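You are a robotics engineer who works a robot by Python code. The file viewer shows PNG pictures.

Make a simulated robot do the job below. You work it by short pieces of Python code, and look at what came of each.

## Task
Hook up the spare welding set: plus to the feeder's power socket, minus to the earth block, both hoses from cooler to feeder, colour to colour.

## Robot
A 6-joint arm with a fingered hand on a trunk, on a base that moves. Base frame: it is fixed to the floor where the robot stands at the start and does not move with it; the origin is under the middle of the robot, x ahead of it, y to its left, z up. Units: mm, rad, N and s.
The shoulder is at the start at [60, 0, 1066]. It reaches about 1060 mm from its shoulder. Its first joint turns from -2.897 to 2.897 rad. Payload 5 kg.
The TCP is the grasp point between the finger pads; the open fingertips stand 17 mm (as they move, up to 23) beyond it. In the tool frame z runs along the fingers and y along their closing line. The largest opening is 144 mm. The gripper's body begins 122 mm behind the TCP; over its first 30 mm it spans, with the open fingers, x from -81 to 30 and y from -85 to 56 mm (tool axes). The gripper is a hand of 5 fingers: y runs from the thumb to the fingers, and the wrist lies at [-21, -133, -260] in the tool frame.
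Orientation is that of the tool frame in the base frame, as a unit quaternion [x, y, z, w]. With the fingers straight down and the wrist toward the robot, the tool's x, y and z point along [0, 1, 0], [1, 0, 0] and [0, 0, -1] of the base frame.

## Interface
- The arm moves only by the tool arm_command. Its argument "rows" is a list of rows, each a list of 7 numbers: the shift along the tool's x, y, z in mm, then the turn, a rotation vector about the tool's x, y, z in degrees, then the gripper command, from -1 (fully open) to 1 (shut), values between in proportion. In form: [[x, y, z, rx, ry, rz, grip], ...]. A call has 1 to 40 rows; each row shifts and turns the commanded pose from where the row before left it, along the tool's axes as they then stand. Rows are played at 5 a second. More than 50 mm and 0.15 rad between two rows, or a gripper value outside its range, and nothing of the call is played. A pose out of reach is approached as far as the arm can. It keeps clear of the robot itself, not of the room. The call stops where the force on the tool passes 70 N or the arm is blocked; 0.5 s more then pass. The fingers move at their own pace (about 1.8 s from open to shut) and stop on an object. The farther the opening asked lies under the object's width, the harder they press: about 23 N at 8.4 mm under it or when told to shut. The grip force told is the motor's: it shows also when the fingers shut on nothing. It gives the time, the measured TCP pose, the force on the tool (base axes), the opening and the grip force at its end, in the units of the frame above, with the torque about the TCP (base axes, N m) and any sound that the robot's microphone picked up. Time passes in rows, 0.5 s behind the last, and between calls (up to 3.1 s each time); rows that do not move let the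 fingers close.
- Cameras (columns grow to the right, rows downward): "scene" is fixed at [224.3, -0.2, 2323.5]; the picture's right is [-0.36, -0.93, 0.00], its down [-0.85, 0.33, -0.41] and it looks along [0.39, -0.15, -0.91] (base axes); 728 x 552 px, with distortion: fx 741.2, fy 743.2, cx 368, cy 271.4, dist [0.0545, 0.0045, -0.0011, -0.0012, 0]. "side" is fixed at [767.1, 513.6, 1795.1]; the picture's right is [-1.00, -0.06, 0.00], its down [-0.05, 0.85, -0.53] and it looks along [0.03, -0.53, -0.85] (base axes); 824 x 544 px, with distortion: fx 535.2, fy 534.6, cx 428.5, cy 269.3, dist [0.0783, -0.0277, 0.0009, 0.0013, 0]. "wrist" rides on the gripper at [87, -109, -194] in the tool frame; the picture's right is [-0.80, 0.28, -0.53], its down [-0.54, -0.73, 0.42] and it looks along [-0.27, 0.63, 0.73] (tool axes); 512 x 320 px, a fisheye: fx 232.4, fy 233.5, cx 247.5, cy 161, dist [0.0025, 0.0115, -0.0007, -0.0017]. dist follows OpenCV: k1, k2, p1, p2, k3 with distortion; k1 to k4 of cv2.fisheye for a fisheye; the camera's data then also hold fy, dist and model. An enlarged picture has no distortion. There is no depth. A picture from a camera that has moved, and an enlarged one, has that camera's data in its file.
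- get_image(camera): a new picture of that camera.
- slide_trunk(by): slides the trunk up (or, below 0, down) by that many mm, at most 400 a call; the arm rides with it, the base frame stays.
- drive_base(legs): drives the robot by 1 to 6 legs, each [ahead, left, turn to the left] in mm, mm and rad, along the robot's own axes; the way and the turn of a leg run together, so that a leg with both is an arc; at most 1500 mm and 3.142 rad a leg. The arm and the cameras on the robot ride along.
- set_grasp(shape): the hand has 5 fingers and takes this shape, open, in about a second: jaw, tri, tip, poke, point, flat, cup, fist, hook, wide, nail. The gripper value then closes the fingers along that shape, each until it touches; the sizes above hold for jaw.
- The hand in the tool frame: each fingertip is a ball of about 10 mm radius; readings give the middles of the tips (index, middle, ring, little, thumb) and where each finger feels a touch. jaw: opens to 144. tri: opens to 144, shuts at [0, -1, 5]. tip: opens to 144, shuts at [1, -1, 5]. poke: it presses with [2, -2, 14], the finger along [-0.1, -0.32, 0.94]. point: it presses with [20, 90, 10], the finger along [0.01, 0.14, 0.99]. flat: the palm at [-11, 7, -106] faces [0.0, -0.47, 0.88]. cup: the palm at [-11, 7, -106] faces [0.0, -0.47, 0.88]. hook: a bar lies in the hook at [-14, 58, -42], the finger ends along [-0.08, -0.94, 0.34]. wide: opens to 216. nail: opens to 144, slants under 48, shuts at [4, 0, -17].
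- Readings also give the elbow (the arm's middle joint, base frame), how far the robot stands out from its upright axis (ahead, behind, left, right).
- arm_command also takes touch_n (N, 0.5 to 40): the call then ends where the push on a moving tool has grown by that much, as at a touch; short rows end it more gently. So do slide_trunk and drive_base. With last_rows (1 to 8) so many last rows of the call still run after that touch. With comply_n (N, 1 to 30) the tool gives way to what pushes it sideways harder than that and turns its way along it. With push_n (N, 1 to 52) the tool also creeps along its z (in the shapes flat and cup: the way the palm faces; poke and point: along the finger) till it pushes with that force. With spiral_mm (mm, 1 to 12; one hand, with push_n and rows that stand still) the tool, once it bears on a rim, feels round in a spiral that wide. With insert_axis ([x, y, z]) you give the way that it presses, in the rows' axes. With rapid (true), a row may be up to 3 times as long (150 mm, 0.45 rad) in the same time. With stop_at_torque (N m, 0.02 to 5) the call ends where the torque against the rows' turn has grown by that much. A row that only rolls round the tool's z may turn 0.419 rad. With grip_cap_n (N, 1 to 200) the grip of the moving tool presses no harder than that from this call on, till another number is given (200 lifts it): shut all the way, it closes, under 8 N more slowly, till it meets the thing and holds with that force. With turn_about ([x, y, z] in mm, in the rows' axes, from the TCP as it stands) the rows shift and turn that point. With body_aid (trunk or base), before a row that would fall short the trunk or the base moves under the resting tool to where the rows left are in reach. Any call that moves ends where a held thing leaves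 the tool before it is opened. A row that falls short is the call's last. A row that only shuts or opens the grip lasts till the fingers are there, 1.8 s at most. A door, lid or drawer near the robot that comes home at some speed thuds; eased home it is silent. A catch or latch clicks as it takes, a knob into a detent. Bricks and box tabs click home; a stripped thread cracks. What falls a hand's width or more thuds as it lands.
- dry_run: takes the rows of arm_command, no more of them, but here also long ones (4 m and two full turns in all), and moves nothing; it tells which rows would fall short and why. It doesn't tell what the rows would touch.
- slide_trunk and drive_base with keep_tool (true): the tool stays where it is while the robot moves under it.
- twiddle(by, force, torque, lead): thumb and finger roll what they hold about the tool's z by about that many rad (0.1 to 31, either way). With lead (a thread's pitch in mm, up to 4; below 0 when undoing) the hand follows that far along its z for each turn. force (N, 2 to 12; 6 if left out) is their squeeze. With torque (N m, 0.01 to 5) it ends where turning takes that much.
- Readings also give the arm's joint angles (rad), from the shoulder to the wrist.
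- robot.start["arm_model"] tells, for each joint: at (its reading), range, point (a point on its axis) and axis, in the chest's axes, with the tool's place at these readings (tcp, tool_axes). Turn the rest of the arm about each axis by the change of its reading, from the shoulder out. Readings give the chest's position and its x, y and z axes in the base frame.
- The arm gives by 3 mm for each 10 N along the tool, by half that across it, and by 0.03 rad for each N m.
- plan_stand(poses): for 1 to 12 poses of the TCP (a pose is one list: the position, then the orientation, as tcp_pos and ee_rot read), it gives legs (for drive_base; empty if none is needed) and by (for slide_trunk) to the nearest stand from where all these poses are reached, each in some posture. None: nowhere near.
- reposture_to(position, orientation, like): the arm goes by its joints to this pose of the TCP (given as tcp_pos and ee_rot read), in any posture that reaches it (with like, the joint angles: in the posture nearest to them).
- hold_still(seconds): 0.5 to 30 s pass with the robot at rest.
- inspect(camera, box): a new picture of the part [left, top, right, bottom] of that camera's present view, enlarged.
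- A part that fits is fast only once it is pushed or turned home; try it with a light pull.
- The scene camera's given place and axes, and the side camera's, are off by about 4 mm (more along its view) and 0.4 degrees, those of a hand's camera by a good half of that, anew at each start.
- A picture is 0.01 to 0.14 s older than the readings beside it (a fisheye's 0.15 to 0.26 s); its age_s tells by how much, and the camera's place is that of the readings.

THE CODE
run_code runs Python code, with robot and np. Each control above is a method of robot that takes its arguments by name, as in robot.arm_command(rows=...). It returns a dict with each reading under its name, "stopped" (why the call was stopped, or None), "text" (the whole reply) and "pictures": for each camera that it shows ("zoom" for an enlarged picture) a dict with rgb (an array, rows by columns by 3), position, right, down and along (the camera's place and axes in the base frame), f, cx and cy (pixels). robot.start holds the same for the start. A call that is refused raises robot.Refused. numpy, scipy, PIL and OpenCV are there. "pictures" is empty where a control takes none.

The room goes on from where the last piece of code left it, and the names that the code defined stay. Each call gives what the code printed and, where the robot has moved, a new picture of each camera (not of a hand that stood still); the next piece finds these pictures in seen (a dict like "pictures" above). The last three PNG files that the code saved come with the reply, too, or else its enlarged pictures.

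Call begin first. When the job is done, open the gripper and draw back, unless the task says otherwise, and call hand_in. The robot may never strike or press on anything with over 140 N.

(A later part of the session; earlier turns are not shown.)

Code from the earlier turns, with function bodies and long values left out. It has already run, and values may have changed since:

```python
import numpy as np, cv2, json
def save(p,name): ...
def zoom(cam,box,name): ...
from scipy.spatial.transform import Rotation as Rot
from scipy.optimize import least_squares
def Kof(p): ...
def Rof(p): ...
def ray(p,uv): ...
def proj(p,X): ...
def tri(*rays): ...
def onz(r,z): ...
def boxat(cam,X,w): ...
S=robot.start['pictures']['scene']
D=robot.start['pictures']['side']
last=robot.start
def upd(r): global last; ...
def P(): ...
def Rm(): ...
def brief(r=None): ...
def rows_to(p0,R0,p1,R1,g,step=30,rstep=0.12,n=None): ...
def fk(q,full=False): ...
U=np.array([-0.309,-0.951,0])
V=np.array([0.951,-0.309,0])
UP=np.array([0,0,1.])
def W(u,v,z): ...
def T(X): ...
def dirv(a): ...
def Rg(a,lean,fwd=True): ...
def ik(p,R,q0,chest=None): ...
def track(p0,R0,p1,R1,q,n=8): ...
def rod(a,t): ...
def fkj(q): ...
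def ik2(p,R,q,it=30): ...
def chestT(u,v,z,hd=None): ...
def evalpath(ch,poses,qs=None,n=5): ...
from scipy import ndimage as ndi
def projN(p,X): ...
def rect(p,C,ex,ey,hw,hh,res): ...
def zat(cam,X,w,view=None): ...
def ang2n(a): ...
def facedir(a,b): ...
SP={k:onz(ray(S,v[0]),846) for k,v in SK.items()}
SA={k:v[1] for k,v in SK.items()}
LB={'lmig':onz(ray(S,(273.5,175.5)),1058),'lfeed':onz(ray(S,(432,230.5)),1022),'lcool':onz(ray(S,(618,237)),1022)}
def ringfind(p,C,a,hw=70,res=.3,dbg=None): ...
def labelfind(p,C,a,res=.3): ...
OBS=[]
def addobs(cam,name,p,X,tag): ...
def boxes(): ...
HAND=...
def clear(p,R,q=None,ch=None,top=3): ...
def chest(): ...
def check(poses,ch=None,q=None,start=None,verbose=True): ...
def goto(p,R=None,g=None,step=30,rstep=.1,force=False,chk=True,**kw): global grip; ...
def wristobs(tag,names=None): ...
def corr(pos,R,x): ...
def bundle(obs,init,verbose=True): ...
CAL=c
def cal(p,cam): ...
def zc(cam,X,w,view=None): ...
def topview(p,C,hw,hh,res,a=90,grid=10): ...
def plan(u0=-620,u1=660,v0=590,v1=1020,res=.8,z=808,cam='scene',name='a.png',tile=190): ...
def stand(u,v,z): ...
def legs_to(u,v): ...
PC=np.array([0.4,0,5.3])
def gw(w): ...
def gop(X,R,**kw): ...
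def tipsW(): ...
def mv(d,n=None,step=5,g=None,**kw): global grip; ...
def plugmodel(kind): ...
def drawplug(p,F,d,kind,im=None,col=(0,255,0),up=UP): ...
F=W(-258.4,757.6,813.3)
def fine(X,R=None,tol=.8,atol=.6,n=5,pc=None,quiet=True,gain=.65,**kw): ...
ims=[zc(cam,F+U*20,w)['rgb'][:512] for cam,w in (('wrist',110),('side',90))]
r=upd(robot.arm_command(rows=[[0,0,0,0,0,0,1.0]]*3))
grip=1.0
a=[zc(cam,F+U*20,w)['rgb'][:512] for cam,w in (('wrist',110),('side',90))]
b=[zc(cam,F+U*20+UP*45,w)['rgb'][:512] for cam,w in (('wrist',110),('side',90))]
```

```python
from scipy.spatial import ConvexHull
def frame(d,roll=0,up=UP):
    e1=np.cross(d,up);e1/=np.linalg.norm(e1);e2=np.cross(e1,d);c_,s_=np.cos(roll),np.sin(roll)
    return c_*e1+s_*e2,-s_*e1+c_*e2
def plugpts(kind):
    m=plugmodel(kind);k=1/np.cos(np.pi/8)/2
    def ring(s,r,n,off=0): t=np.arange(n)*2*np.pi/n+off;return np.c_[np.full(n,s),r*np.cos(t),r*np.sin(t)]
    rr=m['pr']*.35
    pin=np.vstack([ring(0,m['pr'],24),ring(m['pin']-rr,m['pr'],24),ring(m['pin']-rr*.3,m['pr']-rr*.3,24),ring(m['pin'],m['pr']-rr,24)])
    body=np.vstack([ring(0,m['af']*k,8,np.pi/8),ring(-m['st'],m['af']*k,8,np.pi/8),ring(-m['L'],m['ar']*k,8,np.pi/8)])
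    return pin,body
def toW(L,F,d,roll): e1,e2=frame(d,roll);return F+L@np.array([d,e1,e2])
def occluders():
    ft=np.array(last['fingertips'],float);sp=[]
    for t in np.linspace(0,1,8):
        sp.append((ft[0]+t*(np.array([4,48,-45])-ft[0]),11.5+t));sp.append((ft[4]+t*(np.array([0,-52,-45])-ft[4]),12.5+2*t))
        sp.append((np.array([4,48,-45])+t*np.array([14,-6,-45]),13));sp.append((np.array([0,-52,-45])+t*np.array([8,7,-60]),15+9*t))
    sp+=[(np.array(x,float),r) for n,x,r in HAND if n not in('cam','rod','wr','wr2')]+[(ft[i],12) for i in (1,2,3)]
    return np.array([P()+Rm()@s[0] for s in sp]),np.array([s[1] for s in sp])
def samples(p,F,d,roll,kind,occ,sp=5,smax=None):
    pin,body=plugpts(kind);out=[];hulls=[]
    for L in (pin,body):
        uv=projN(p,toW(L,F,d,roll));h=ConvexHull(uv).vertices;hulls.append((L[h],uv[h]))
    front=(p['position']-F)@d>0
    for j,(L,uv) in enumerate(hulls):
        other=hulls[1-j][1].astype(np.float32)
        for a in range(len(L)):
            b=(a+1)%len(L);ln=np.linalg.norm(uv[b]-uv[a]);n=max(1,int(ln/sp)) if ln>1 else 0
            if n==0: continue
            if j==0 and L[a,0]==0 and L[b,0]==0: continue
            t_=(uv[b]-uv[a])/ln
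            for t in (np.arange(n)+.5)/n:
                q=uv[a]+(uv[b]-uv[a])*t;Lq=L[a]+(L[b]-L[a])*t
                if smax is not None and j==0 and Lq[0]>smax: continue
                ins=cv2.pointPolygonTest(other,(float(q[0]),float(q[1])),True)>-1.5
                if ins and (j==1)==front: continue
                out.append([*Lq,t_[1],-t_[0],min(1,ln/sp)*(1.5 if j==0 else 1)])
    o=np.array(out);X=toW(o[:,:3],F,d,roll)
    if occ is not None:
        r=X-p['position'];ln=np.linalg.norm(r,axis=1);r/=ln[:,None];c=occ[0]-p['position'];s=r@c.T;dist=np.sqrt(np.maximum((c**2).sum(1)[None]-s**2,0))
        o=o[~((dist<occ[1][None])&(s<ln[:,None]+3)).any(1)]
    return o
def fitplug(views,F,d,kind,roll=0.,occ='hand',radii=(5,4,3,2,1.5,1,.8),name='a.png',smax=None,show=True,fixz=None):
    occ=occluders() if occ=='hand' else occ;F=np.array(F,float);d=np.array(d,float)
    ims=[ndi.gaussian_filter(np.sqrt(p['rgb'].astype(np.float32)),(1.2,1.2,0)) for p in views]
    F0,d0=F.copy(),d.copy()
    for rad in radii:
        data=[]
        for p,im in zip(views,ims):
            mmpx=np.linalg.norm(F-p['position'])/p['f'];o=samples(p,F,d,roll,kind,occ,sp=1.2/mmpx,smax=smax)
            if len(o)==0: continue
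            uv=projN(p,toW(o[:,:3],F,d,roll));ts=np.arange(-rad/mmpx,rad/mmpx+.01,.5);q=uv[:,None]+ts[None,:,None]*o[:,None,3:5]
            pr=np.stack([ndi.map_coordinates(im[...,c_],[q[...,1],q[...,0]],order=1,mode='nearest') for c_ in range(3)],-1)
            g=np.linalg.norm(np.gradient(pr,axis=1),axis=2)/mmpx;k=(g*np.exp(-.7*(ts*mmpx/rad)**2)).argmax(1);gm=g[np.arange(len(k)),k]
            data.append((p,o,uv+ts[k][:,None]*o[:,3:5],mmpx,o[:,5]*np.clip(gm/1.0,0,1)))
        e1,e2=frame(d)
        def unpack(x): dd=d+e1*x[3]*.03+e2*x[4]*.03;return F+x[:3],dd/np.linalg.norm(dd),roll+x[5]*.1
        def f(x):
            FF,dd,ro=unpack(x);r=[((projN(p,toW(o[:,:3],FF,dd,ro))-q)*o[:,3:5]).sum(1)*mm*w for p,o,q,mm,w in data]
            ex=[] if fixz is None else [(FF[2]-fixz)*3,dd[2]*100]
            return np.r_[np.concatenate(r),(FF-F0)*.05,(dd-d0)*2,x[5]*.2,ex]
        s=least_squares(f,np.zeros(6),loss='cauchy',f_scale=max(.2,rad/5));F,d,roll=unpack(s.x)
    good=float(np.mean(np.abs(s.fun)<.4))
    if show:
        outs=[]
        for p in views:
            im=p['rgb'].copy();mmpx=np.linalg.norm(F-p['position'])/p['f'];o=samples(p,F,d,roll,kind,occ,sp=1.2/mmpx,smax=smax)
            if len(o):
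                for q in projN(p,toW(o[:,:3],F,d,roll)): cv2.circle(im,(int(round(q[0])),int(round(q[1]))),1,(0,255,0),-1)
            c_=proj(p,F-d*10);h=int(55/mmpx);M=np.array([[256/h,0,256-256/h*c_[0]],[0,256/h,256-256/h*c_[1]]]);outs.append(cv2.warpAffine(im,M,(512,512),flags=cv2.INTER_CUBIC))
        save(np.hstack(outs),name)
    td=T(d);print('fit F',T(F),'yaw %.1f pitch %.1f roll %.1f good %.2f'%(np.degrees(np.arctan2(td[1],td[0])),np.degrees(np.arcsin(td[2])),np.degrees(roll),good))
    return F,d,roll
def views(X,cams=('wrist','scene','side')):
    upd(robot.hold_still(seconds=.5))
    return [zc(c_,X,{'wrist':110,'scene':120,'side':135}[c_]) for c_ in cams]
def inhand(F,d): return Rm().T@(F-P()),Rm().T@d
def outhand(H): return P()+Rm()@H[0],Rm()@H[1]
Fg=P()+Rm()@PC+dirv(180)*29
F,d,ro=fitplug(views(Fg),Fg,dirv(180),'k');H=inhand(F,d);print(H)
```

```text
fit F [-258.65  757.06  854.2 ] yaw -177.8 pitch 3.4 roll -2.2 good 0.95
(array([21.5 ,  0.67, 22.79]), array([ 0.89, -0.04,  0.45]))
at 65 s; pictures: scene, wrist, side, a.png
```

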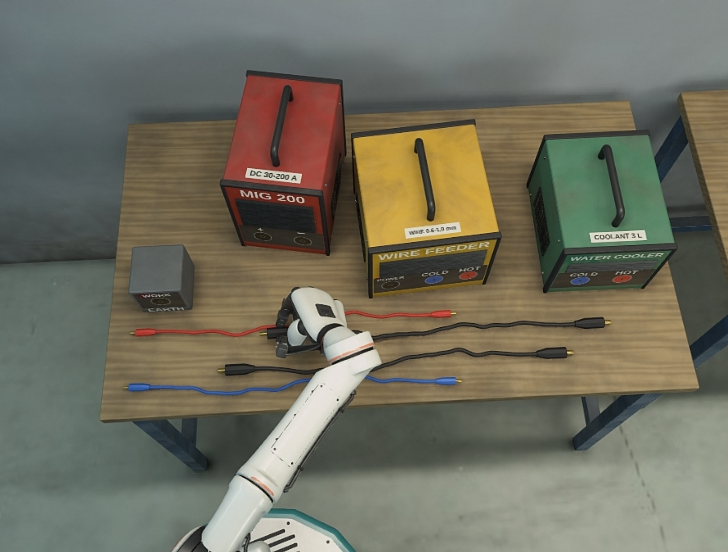

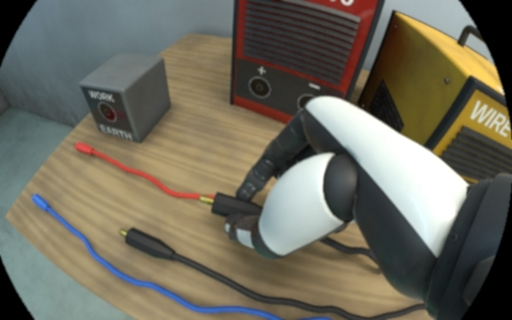

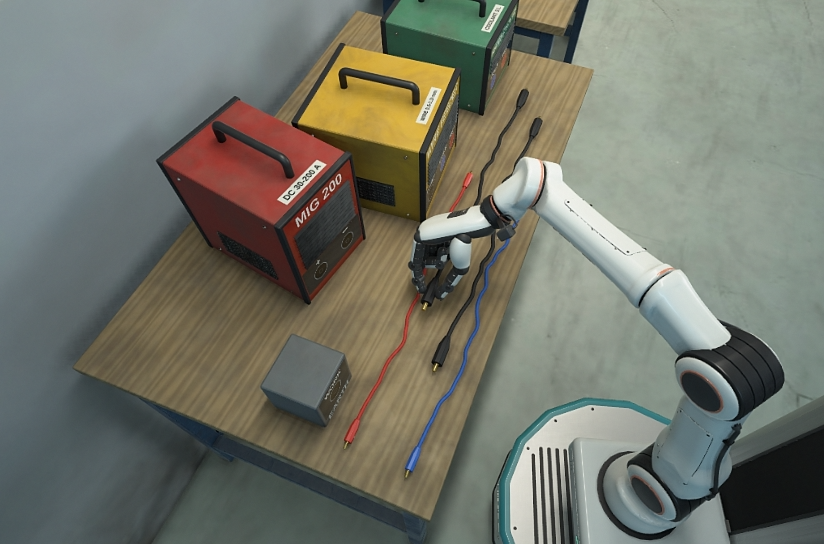

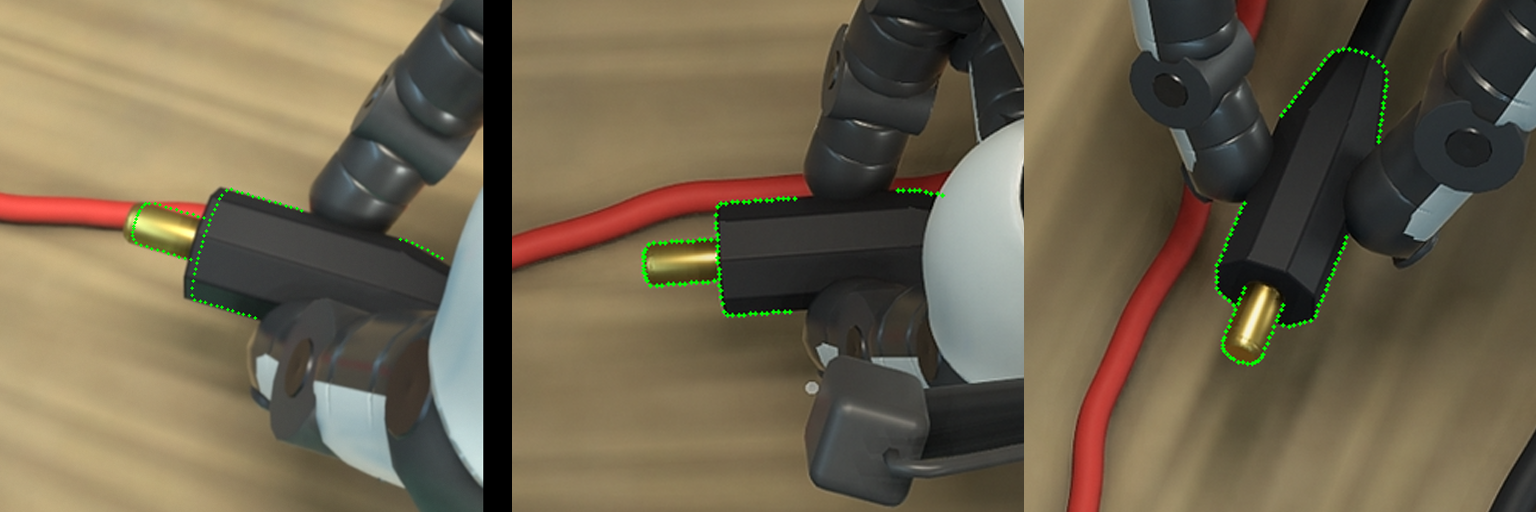

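```python
def wobs(tag,names):
    n0=len(OBS);wristobs(tag,names)
    for o in OBS[n0:]:
        pos,R=corr(o['pos'],o['R'],CAL['wrist']);d=R.T@o['d'];X=SP.get(o['name'],LB.get(o['name']));print('  res',o['name'],T(pos+d*((X-pos)@d)-X))
wobs(10,['plus','earth'])
gop(W(-235,770,890),Rg(175,30),step=10)
gop(W(-265,830,885),Rg(125,30),step=12,rstep=.07)
wobs(11,['plus','minus','earth'])
n=dirv(SA['plus'])
gop(SP['plus']-n*75+UP*3,Rg(79.45,30),step=12,rstep=.07)
wobs(12,['plus','minus'])
c,tg,pt=bundle(OBS,{**SP,**LB})
F,d=outhand(H);F,d,ro=fitplug(views(F),F,d,'k');print(inhand(F,d))
```

```text
plus [-271.61  986.13  860.51] 1.0 19.26 True
earth [-488.01  842.5   861.41] 1.0 19.11 True
  res plus [-2.12 -0.46 -0.1 ]
  res earth [-1.63 -1.29  0.95]
at [-231.12  770.86  895.2 ] err [0.86 1.21 0.81] aerr [0.32 0.39 0.11] F [-0.7  -0.12 -0.9 ] w 17.0 gf 23.3
at [-265.17  826.46  887.7 ] err [-1.92 -0.99 -1.69] aerr [-0.27 -0.23 -0.23] F [ 0.44 -1.02 -0.9 ] w 17.0 gf 23.6
plus [-269.28  985.69  862.37] 1.0 19.07 True
minus [-181.04  969.26  862.16] 1.0 19.1 True
  res plus [-0.73  0.22 -0.  ]
  res minus [-0.47  0.14 -0.19]
at [-280.54  909.04  863.8 ] err [ 1.89  0.23 -0.22] aerr [-0.07 -0.22 -0.16] F [ 0.1   0.03 -0.4 ] w 18.4 gf 23.3
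plus [-268.35  985.52  861.8 ] 1.0 19.06 True
minus [-180.49  969.16  862.1 ] 1.0 19.02 True
  res plus [-0.44 -0.19 -0.32]
  res minus [-0.32 -0.24 -0.38]
scene [ 0.73 -0.41 -2.1  -2.52  5.2  -2.15]
side [ 0.75  1.21 -2.45  1.24 -2.36  4.28]
wrist [ 0.08  2.81  0.99  1.99 -2.36  1.5 ]
1 [-0.01 -0.03  0.05 -0.02  0.08 -0.27]
2 [ 0.15 -0.13 -0.06 -1.44 -1.23 -0.73]
3 [-0.35  0.2  -0.3   1.12  1.53  1.58]
4 [-0.02 -0.09  0.03 -0.36 -0.07 -0.41]
5 [-0.03  0.28  0.45  0.95 -0.05  2.68]
6 [-0.07 -0.17  0.26  0.02  0.3  -0.47]
7 [-0.02  0.03 -0.19  0.15  0.54  0.02]
8 [-0.02  0.08 -0.3  -0.1   0.51 -0.13]
9 [-0.04 -0.08 -0.15 -0.21  0.57 -1.54]
10 [ 0.27  0.04  0.16  0.28 -2.2   0.01]
11 [ 0.07  0.05  0.07  0.23 -0.37  0.21]
12 [ 0.06 -0.1   0.02 -0.37 -0.26 -0.07]
ccold [415.53 837.56 857.52] [0.74 1.   1.8 ]
chot [505.58 836.85 857.57] [0.81 1.24 1.88]
earth [-484.99  841.3   857.53] [0.71 0.66 1.79]
fcold [102.03 858.24 857.47] [0.63 0.61 1.76]
fhot [176.96 863.98 857.5 ] [0.6  0.6  1.71]
lcool [460.66 869.44 998.15] [0.83 1.08 1.81]
lfeed [  89.46  889.45 1028.27] [0.61 0.61 1.68]
lmig [-218.96 1008.01 1068.42] [0.77 0.67 1.74]
minus [-180.35  968.38  857.39] [0.6  0.55 1.73]
plus [-268.98  984.87  857.27] [0.64 0.56 1.73]
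power [  7.22 850.98 857.61] [0.56 0.53 1.71]
rms 0.09715727031366765 []
fit F [-276.9   942.44  858.69] yaw 87.4 pitch 8.8 roll -0.8 good 0.87
(array([26.68, -2.29, 20.73]), array([ 0.93, -0.14,  0.35]))
at 75 s; pictures: scene, wrist, side, a.png
```

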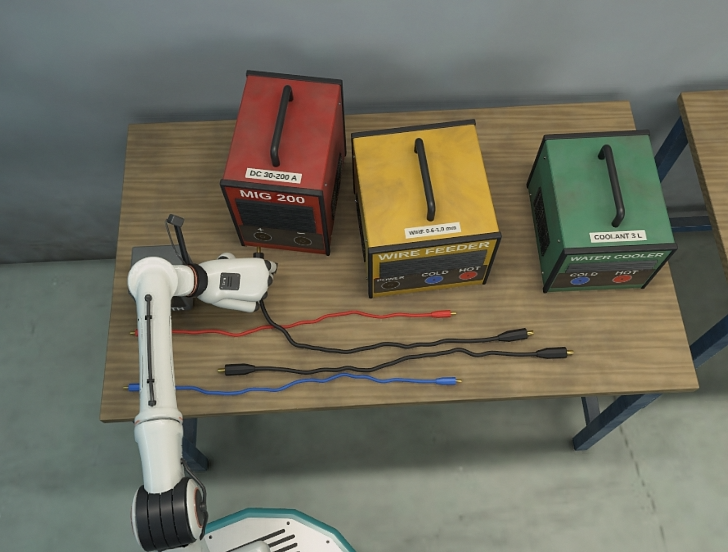

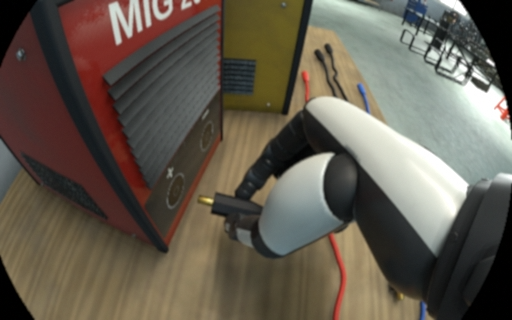

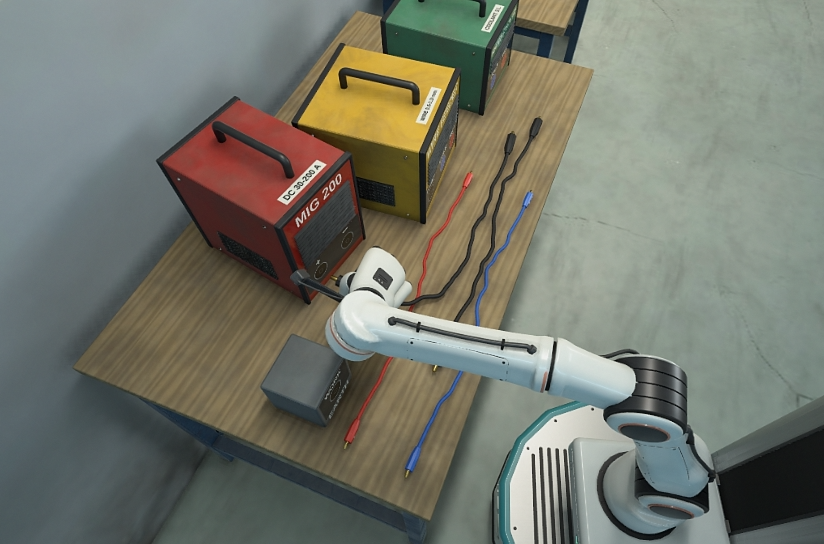

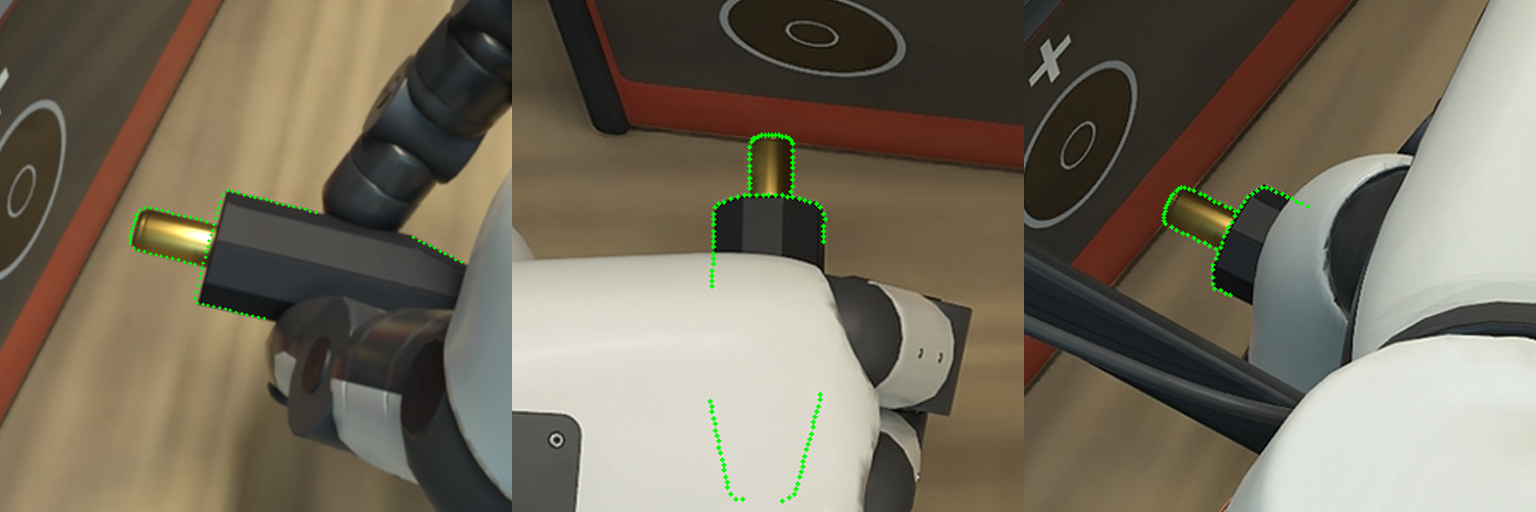

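```python
CAL=c
for k in SP: SP[k]=pt[k]
ZT=802.5
HAND=[h if h[0]!='cam' else ('cam',(90,-115,-203),30) for h in HAND]
def rotbetween(a,b):
    ax=np.cross(a,b);s=np.linalg.norm(ax);return Rot.from_rotvec(ax/max(s,1e-9)*np.arctan2(s,a@b)).as_matrix()
def rel(sk,F,d,kind):
    n=dirv(SA[sk]);e=dirv(SA[sk]-90);tip=F+d*plugmodel(kind)['pin']-SP[sk];f=F-SP[sk]
    print('  tip right %.1f up %.1f ahead %.1f | face right %.1f up %.1f ahead %.1f | dir right %.1f up %.1f deg'%(tip@e,tip[2],tip@n,f@e,f[2],f@n,np.degrees(np.arcsin(d@e)),np.degrees(np.arcsin(d[2]))))
    return np.array([tip@e,tip[2],tip@n])
def look(sk,kind,cams=('wrist','scene','side'),**kw):
    global H,ro
    F,d=outhand(H);F,d,ro=fitplug(views(F+d*5,cams),F,d,kind,roll=ro,**kw);H=inhand(F,d);return rel(sk,F,d,kind)
def target(sk,kind,tipgap,rot=True):
    n=dirv(SA[sk]);F,d=outhand(H);R=rotbetween(d,n)@Rm() if rot else Rm();tip=H[0]+H[1]*plugmodel(kind)['pin']
    return SP[sk]-n*tipgap,R,tip
H=inhand(F,d)
look('plus','k')
X,R,tip=target('plus','k',18)
check([(X-R@tip,R),(X+n*34-R@tip,R)])
goto(X-R@tip,R,step=5,rstep=.04);fine(X,R,pc=tip)
look('plus','k');print(H)
```

```text
fit F [-277.54  941.9   859.97] yaw 87.6 pitch 10.1 roll -0.9 good 0.97
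  tip right -2.8 up 5.5 ahead -28.2 | face right -0.5 up 2.7 ahead -43.8 | dir right -8.0 up 10.1 deg
  to [-283.  921.  866.] smin 0.17 marg 0.79 err 0.0 (35, 'cam', 'migg') [ 0.18  0.61  0.    0.84 -1.44  2.07  1.34]
  to [-277.  954.  866.] smin 0.09 marg 0.49 err 0.0 (18, 'thM', 'migg') [ 0.2   0.8   0.    0.52 -1.53  2.2   1.17]
at [-283.02  920.54  867.2 ] err [-0.19 -0.02  0.76] aerr [0.09 0.34 0.12] F [ 0.38 -0.19 -0.1 ] w 17.6 gf 22.7
fine: err [ 0.62  0.64 -0.43] aerr [0.09 0.34 0.12] F [-0.38  0.19 -0.2 ] n 4
fit F [-269.54  949.45  852.08] yaw 76.1 pitch 3.3 roll 5.1 good 0.90
  tip right 6.9 up -4.3 ahead -19.0 | face right 5.9 up -5.2 ahead -34.9 | dir right 3.3 up 3.3 deg
(array([24.35,  2.66, 23.56]), array([ 0.96, -0.08,  0.28]))
at 81 s; pictures: scene, wrist, side, a.png
```

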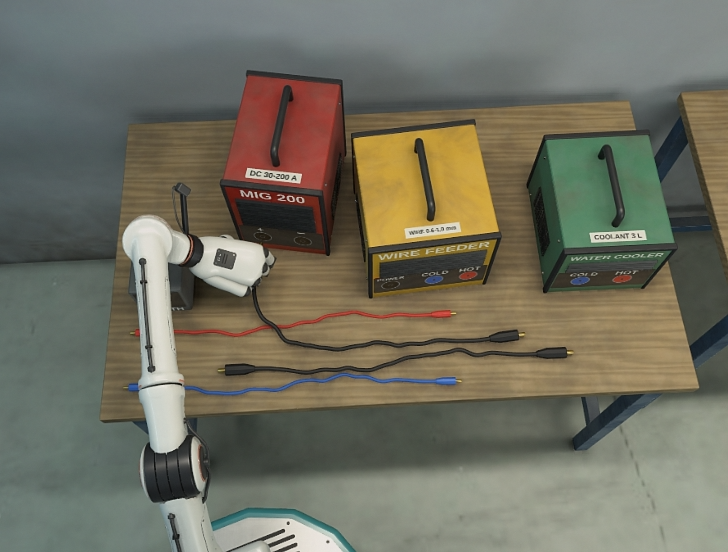

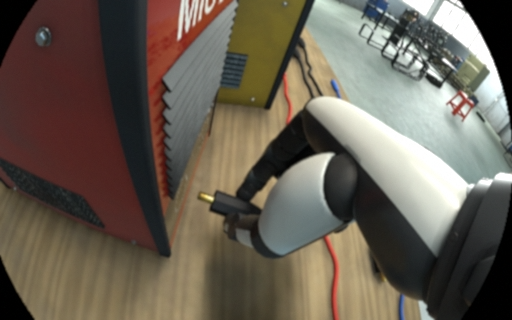

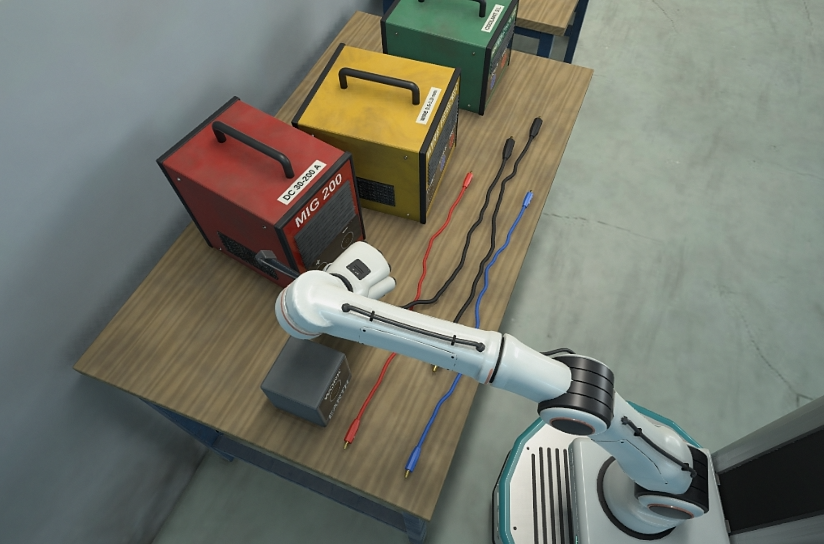

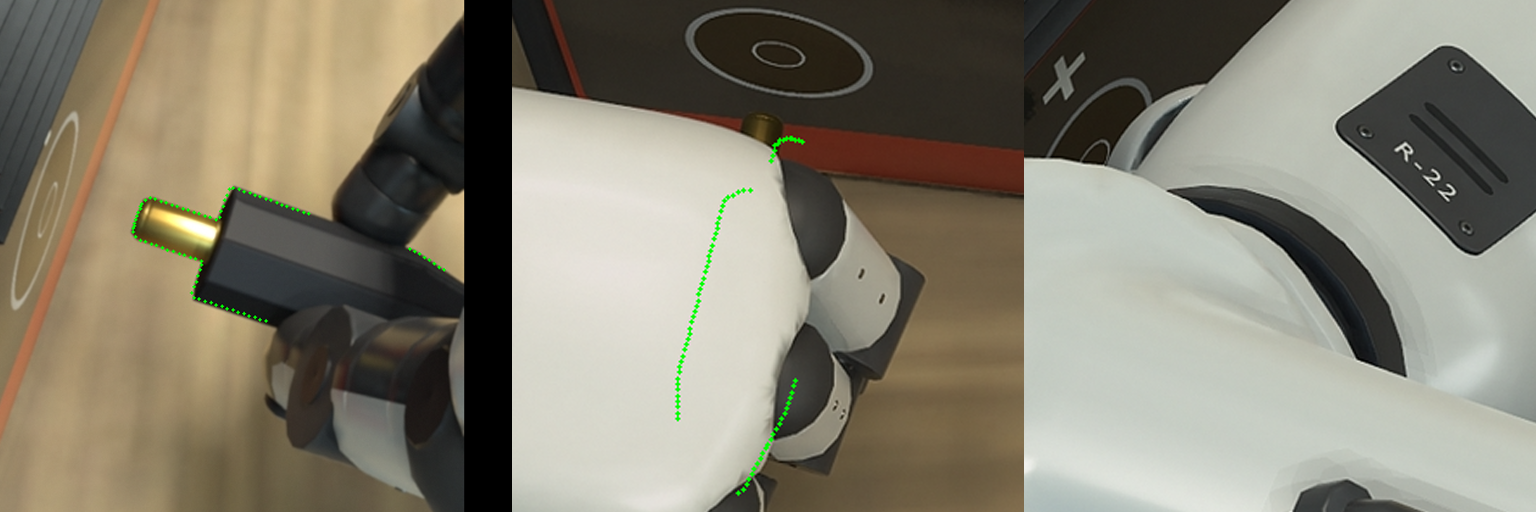

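```python
_occ0=occluders
def occluders():
    X,r=_occ0();sp=[]
    for t in np.linspace(0,1,9):
        for x in np.linspace(19,-66,7): sp.append((np.array([x-(4*t if x>0 else -4*t),40-100*t,-93-72*t]),15))
    for t in np.linspace(0,1,6):
        for x in (-12,-38,-60): sp.append((np.array([x,55,-48])+t*np.array([0,-15,-42]),13));sp.append((np.array([x,55,-48])+t*np.array([0,-45,-5]),12))
    return np.vstack([X,[P()+Rm()@s[0] for s in sp]]),np.r_[r,[s[1] for s in sp]]
_samples0=samples
def samples(p,F,d,roll,kind,occ,sp=5,smax=None):
    if p.get('only') is None: return _samples0(p,F,d,roll,kind,occ,sp,smax)
    o=_samples0(p,F,d,roll,kind,None,sp*.5,smax);return o[o[:,0]>p['only']]
F,d=SP['plus']-n*35,n
vs=views(F,('wrist','scene'));vs[1]['only']=10.5
F,d,ro=fitplug(vs,F+UP*1,d+UP*.06,'k',roll=0.);H=inhand(F,d);rel('plus',F,d,'k');print(H,last['touch'] if 'touch' in last else None,last['fingertips'])
```

```text
fit F [-275.97  949.69  859.59] yaw 80.9 pitch 6.0 roll 5.1 good 0.98
  tip right -0.8 up 4.0 ahead -20.0 | face right -0.4 up 2.3 ahead -35.9 | dir right -1.4 up 6.0 deg
(array([25.16, -3.36, 15.69]), array([ 0.96, -0.16,  0.23])) [[-0.2, 11.1, 4.1], None, None, None, [0.6, -11.9, 4.4]] [[1.9, 17.2, 4.8], [-11.9, -2.7, -83.1], [-35.9, -5.7, -94.5], [-53.0, -6.7, -101.6], [0.1, -19.8, 4.3]]
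at 82 s; pictures: scene, wrist, side, a.png
```

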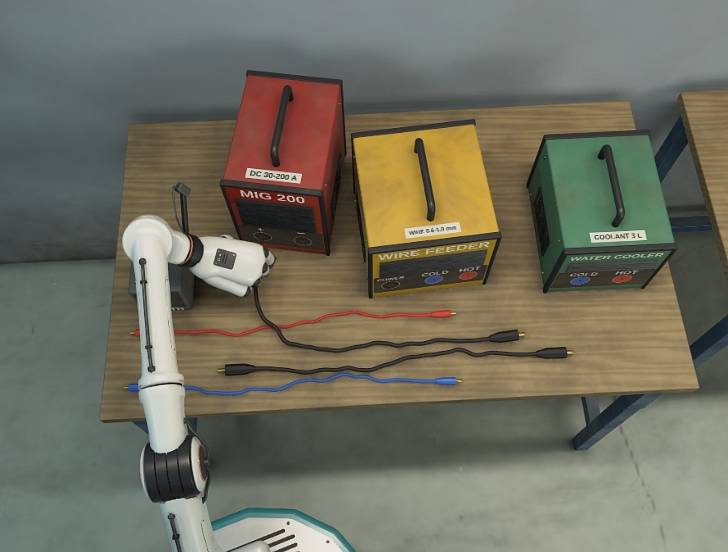

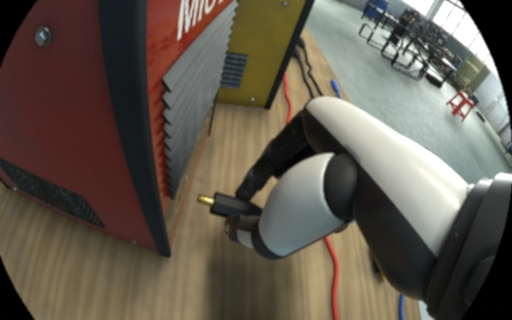

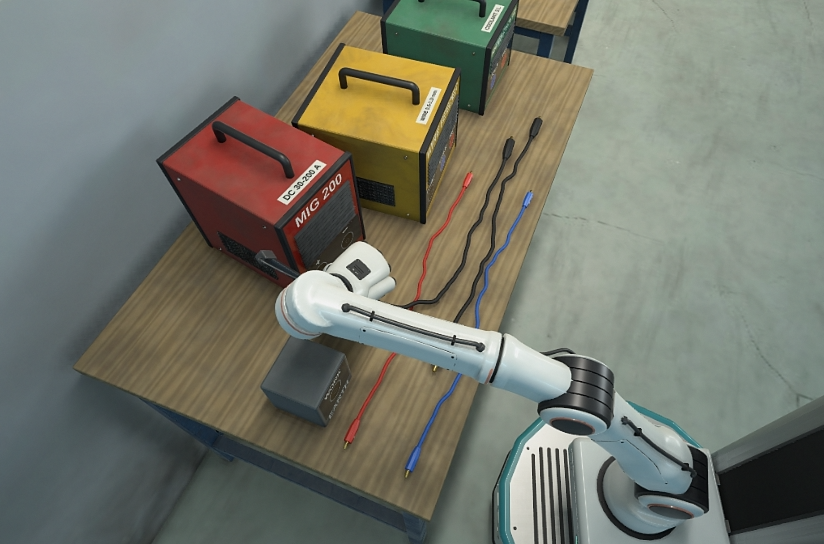

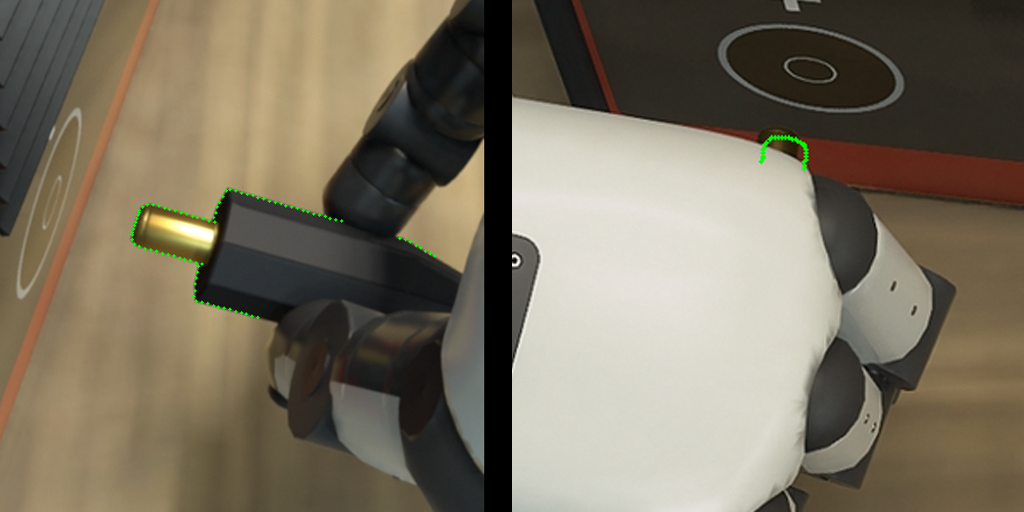

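```python
gop(W(-285,880,858),Rg(80,20),step=8,rstep=.04)
gop(W(-285,870,826),Rg(80,20),step=6)
r=mv(-UP*10.5,step=1.5,touch_n=3);print([T(t) for t in tipsW()])
r=upd(robot.arm_command(rows=[[0,0,0,0,0,0,gw(40)]]*3));grip=gw(40);brief()
mv(UP*70,step=10)
gop(W(-285,800,930),Rg(110,25))
upd(robot.set_grasp(shape='tri'))
grip=gw(34);r=upd(robot.arm_command(rows=[[0,0,0,0,0,0,grip]]*2));print(r['fingertips'],r['gripper_width'])
F=W(-280,898,813.5)
vs=views(F,('wrist','scene','side'))
save(np.hstack([drawplug(v,F,dirv(88),'k')[:512] for v in vs]),'a.png')
```

```text
at [-286.55  876.39  862.9 ] err [-1.2  -1.35  0.06] aerr [-0.02 -0.29 -0.38] F [-0.06  0.19 -1.1 ] w 18.0 gf 22.9
at [-285.59  869.24  833.2 ] err [-0.24  1.5   2.36] aerr [-0.06 -0.12  0.02] F [-0.12  0.38 -0.8 ] w 17.6 gf 10.3
at [-284.59  867.78  822.3 ] F [-0.28  1.17 -0.9 ] w 19.2 gf 10.4 stop None
[array([-265.9 ,  867.78,  818.27]), array([-303.2 ,  875.06,  818.83])]
t 89.3 p [913.1   2.6 822.5] F [ 0.8  0.3 -0.3] M [-0.03, 0.02, 0.01] w 42.3 gf 0.1 stop None
at [-285.25  868.51  892.3 ] F [-1.11 -0.47 -0.4 ] w 42.4 gf 0.0 stop None
at [-284.37  796.88  934.  ] err [-0.29 -0.58 -0.63] aerr [ 0.28 -0.26  0.04] F [ 0.41  0.34 -0.6 ] w 42.4 gf 0.1
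[[12.0, 27.1, 6.6], [-13.0, 27.0, 5.2], [-35.2, -9.8, -77.6], [-51.4, -11.6, -86.9], [-0.3, -27.8, 4.4]] 33.9
at 97 s; pictures: scene, wrist, side
```

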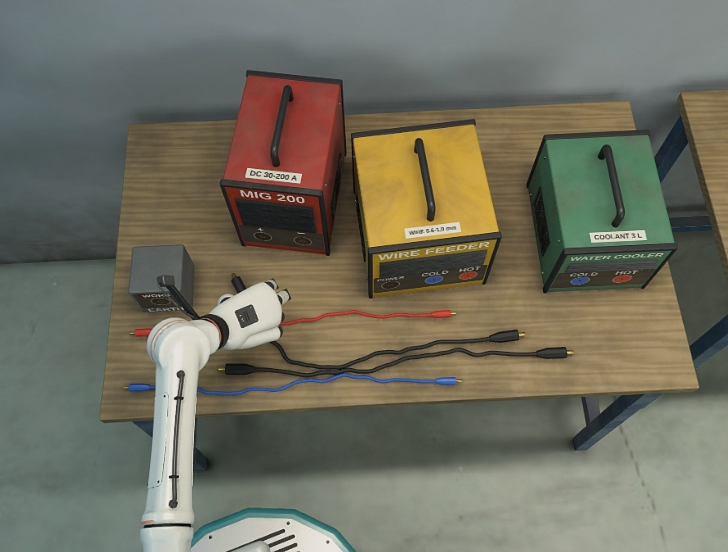

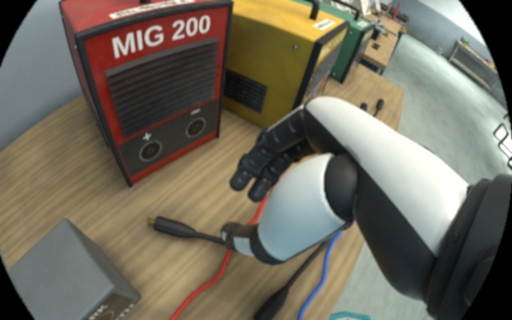

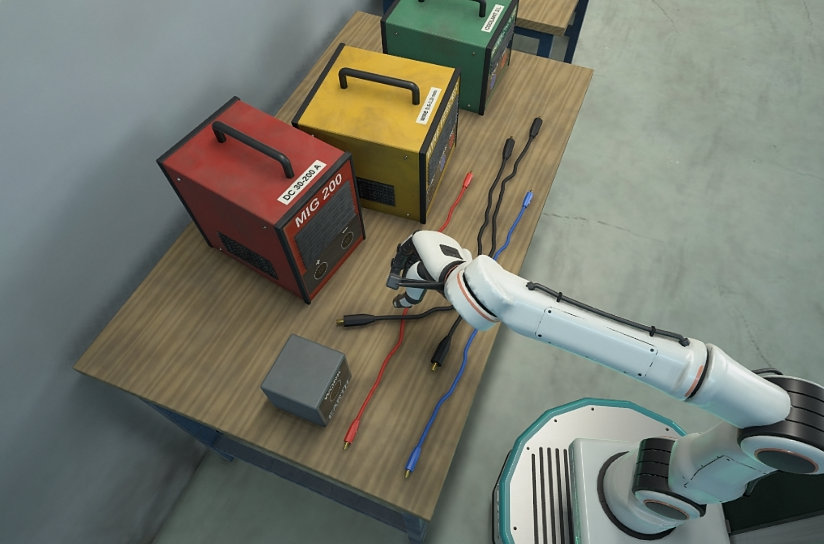

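```python
Sc=cal(S,'scene');Dc=cal(D,'side')
tipp=onz(ray(Dc,(336.5,321)),813.5);rear=onz(ray(Dc,(375,318.5)),813.5);print(T(tipp),T(rear))
d=(tipp-rear)/np.linalg.norm(tipp-rear);F=tipp-d*16
vs=views(F-d*20,('wrist','side'))
F,d,ro=fitplug(vs,F,d,'k',fixz=813.5)
def yaw(d): t=T(d);return np.degrees(np.arctan2(t[1],t[0]))
PC=np.array([0,0,5.])
for lean in (10,15):
  for st in [(-350,170,747),(-350,230,747),(-250,230,747),(-300,230,800)]:
    ch=stand(*st);print(lean,st);off=ch[0]-chest()[0];R=Rg(yaw(d),lean);R2=Rg(79.45,lean)
    check([(F-d*28+UP*70,R),(F-d*28+UP*5,R),(SP['plus']-n*70,R2),(SP['plus']-n*28,R2)],ch=ch,start=(P()+off,Rm()))
```

```text
[-343.12  918.41  813.5 ] [-309.18  848.17  813.5 ]
fit F [-336.31  905.32  811.14] yaw 115.8 pitch -2.0 roll -4.1 good 0.94
10 (-350, 170, 747)
  to [-324.  880.  882.] smin 0.29 marg 1.02 err 0.0 (49, 'thM', 'earth') [ 0.22  0.26  0.    1.27 -1.    1.49  0.92]
  to [-324.  880.  817.] smin 0.31 marg 1.13 err 0.0 (43, 'thM', 'table') [ 0.22  0.25  0.    1.44 -0.98  1.32  1.08]
  to [-282.  916.  857.] smin 0.13 marg 0.66 err 0.1 (26, 'cam', 'migg') [ 0.22  0.69  0.    0.69 -1.44  2.17  1.02]
  to [-274.  957.  857.] smin 0.02 marg 0.48 err 16.6 (2, 'idxK', 'migg') [ 0.23  0.81  0.    0.52 -1.41  2.19  0.99]
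10 (-350, 230, 747)
  to [-324.  880.  882.] smin 0.33 marg 0.98 err 0.0 (49, 'thM', 'earth') [ 0.2   0.08  0.    1.49 -1.    1.45  0.97]
  to [-324.  880.  817.] smin 0.35 marg 0.91 err 0.0 (43, 'thM', 'table') [ 0.2   0.08  0.    1.65 -0.98  1.29  1.12]
  to [-282.  916.  857.] smin 0.23 marg 0.85 err 0.0 (26, 'cam', 'migg') [ 0.21  0.43  0.    1.1  -1.33  2.01  1.2 ]
  to [-274.  957.  857.] smin 0.18 marg 0.77 err 0.1 (2, 'idxK', 'migg') [ 0.23  0.59  0.    0.85 -1.38  2.09  1.09]
10 (-250, 230, 747)
  to [-324.  880.  882.] smin 0.32 marg 0.94 err 0.0 (49, 'thM', 'earth') [ 0.    0.14  0.    1.42 -1.11  1.61  1.07]
  to [-324.  880.  817.] smin 0.33 marg 0.98 err 0.0 (43, 'thM', 'table') [ 0.    0.14  0.    1.59 -1.07  1.45  1.23]
  to [-282.  916.  857.] smin 0.20 marg 0.66 err 0.1 (26, 'cam', 'migg') [ 0.04  0.5   0.    1.   -1.44  2.2   1.2 ]
  to [-274.  957.  857.] smin 0.13 marg 0.56 err 0.3 (2, 'idxK', 'migg') [ 0.07  0.67  0.    0.73 -1.52  2.3   1.06]
10 (-300, 230, 800)
  to [-324.  880.  882.] smin 0.35 marg 0.91 err 0.0 (49, 'thM', 'earth') [ 0.1   0.1   0.    1.6  -1.03  1.4   1.15]
  to [-324.  880.  817.] smin 0.36 marg 0.83 err 0.0 (43, 'thM', 'table') [ 0.1   0.12  0.    1.74 -1.03  1.24  1.31]
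  to [-282.  916.  857.] smin 0.26 marg 0.92 err 0.0 (26, 'cam', 'migg') [ 0.12  0.44  0.    1.21 -1.29  1.94  1.38]
  to [-274.  957.  857.] smin 0.21 marg 0.86 err 0.1 (2, 'idxK', 'migg') [ 0.15  0.58  0.    1.   -1.33  2.    1.29]
15 (-350, 170, 747)
  to [-324.  880.  882.] smin 0.31 marg 0.99 err 0.0 (50, 'thM', 'earth') [ 0.23  0.2   0.    1.37 -0.94  1.36  1.02]
  to [-324.  880.  817.] smin 0.32 marg 1.03 err 0.0 (42, 'thM', 'table') [ 0.23  0.19  0.    1.53 -0.93  1.19  1.18]
  to [-282.  916.  857.] smin 0.19 marg 0.86 err 0.1 (33, 'cam', 'migg') [ 0.21  0.58  0.    0.89 -1.34  1.98  1.24]
  to [-274.  957.  857.] smin 0.09 marg 0.47 err 0.0 (10, 'idxK', 'migg') [ 0.22  0.81  0.    0.51 -1.44  2.14  1.04]
15 (-350, 230, 747)
  to [-324.  880.  882.] smin 0.35 marg 0.94 err 0.0 (50, 'thM', 'earth') [ 0.22  0.02  0.    1.58 -0.94  1.33  1.06]
  to [-324.  880.  817.] smin 0.36 marg 0.83 err 0.0 (42, 'thM', 'table') [ 0.22  0.02  0.    1.73 -0.94  1.17  1.21]
  to [-282.  916.  857.] smin 0.27 marg 0.93 err 0.0 (33, 'cam', 'migg') [ 0.2   0.36  0.    1.22 -1.29  1.87  1.36]
  to [-274.  957.  857.] smin 0.22 marg 0.94 err 0.1 (10, 'idxK', 'migg') [ 0.22  0.5   0.    1.01 -1.31  1.92  1.28]
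15 (-250, 230, 747)
  to [-324.  880.  882.] smin 0.33 marg 0.92 err 0.0 (50, 'thM', 'earth') [ 0.01  0.08  0.    1.52 -1.06  1.49  1.18]
  to [-324.  880.  817.] smin 0.35 marg 0.89 err 0.0 (42, 'thM', 'table') [ 0.01  0.08  0.    1.67 -1.05  1.33  1.34]
  to [-282.  916.  857.] smin 0.24 marg 0.80 err 0.0 (33, 'cam', 'migg') [ 0.03  0.42  0.    1.12 -1.38  2.06  1.38]
  to [-274.  957.  857.] smin 0.19 marg 0.75 err 0.1 (10, 'idxK', 'migg') [ 0.06  0.57  0.    0.91 -1.42  2.11  1.28]
15 (-300, 230, 800)
  to [-324.  880.  882.] smin 0.36 marg 0.87 err 0.0 (50, 'thM', 'earth') [ 0.11  0.04  0.    1.69 -1.    1.28  1.26]
  to [-324.  880.  817.] smin 0.36 marg 0.75 err 0.0 (42, 'thM', 'table') [ 0.11  0.06  0.    1.82 -1.01  1.13  1.42]
  to [-282.  916.  857.] smin 0.29 marg 0.85 err 0.0 (33, 'cam', 'migg') [ 0.11  0.38  0.    1.32 -1.26  1.82  1.53]
  to [-274.  957.  857.] smin 0.25 marg 1.00 err 0.0 (10, 'idxK', 'migg') [ 0.14  0.5   0.    1.13 -1.28  1.86  1.46]
at 98 s; pictures: scene, wrist, side, a.png
```

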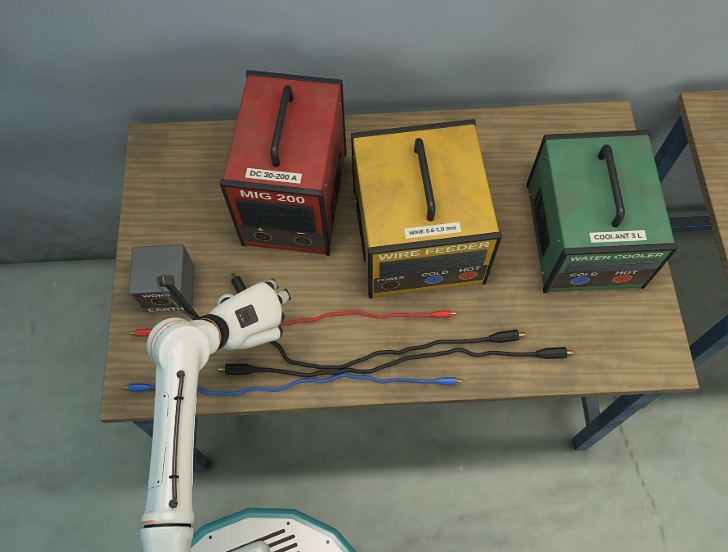

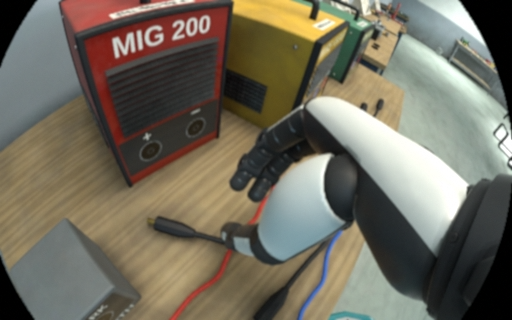

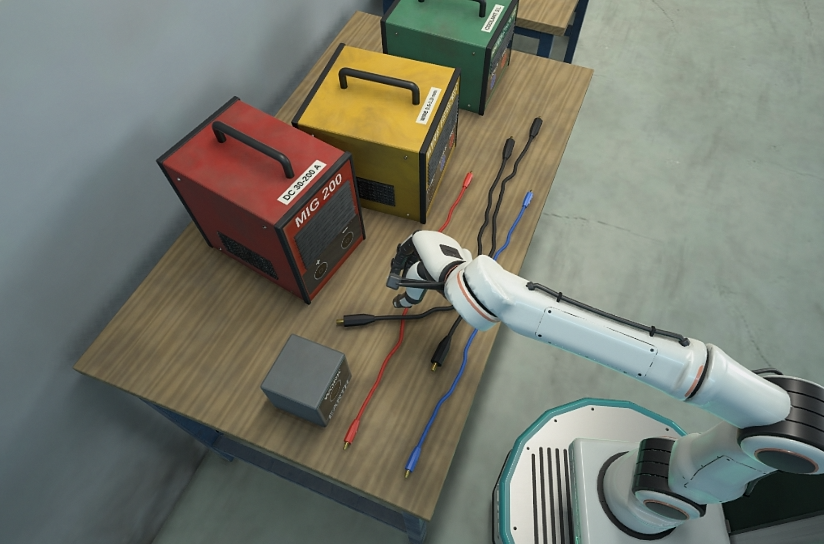

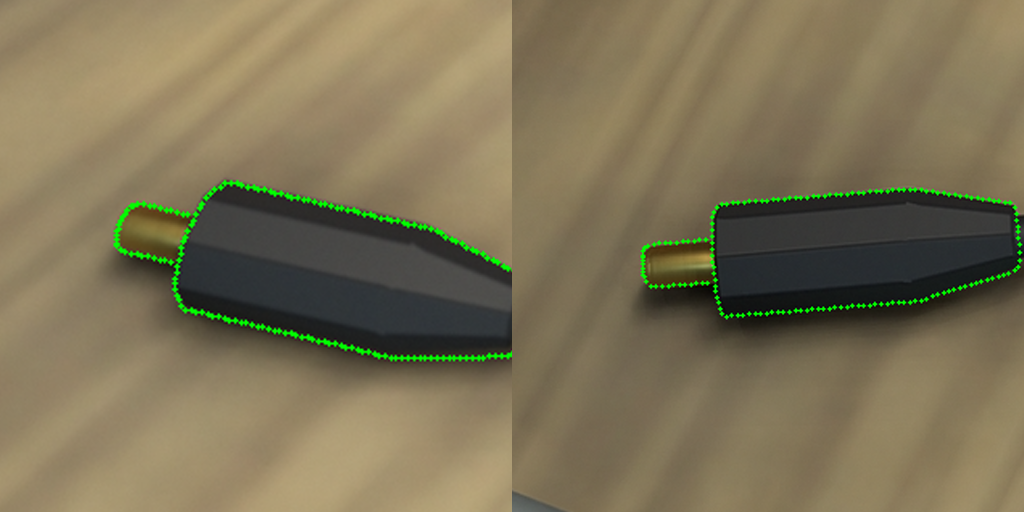

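```python
r=upd(robot.drive_base(legs=legs_to(-300,225),keep_tool=True));brief()
r=upd(robot.slide_trunk(by=50,keep_tool=True));brief();print(T(last['chest position']))
Fk,dk=F.copy(),d.copy();dk[2]=0;dk/=np.linalg.norm(dk)
Rk=Rg(yaw(dk),10);Xk=Fk-dk*33;Xk[2]=850
gop(Xk+UP*30,Rk);fine(Xk,Rk)
vs=views(Xk-UP*15);ims=[]
for v in vs:
    im=drawplug(v,Fk,dk,'k')
    for i in (0,1,4):
        X=P()+Rm()@np.array(last['fingertips'][i]);q=proj(v,X);cv2.circle(im,(int(q[0]),int(q[1])),int(10*v['f']/np.linalg.norm(X-v['position'])),(255,255,0),1)
    ims.append(im[:512,(im.shape[1]-512)//2:][:,:512])
save(np.hstack(ims),'a.png')
```

```text
t 100.1 p [846.   23.8 933.8] F [-0.1 -0.4  0.4] M [-0.02, 0.03, -0.01] w 34.2 gf 0.1 stop None
t 101.5 p [846.6  23.2 934.4] F [-0.2 -0.4  0.2] M [0.01, 0.01, -0.01] w 34.2 gf 0.1 stop None
[-298.45  225.07  794.3 ]
at [-321.46  875.77  884.  ] err [ 0.11  0.94 -0.92] aerr [-0.04  0.12 -0.09] F [-0.29 -0.41  0.3 ] w 34.2 gf 0.1
fine: err [ 0.06 -0.88 -1.43] aerr [-0.15  0.08 -0.08] F [-0.03  0.1   0.8 ] n 4
at 108 s; pictures: scene, wrist, side, a.png
```

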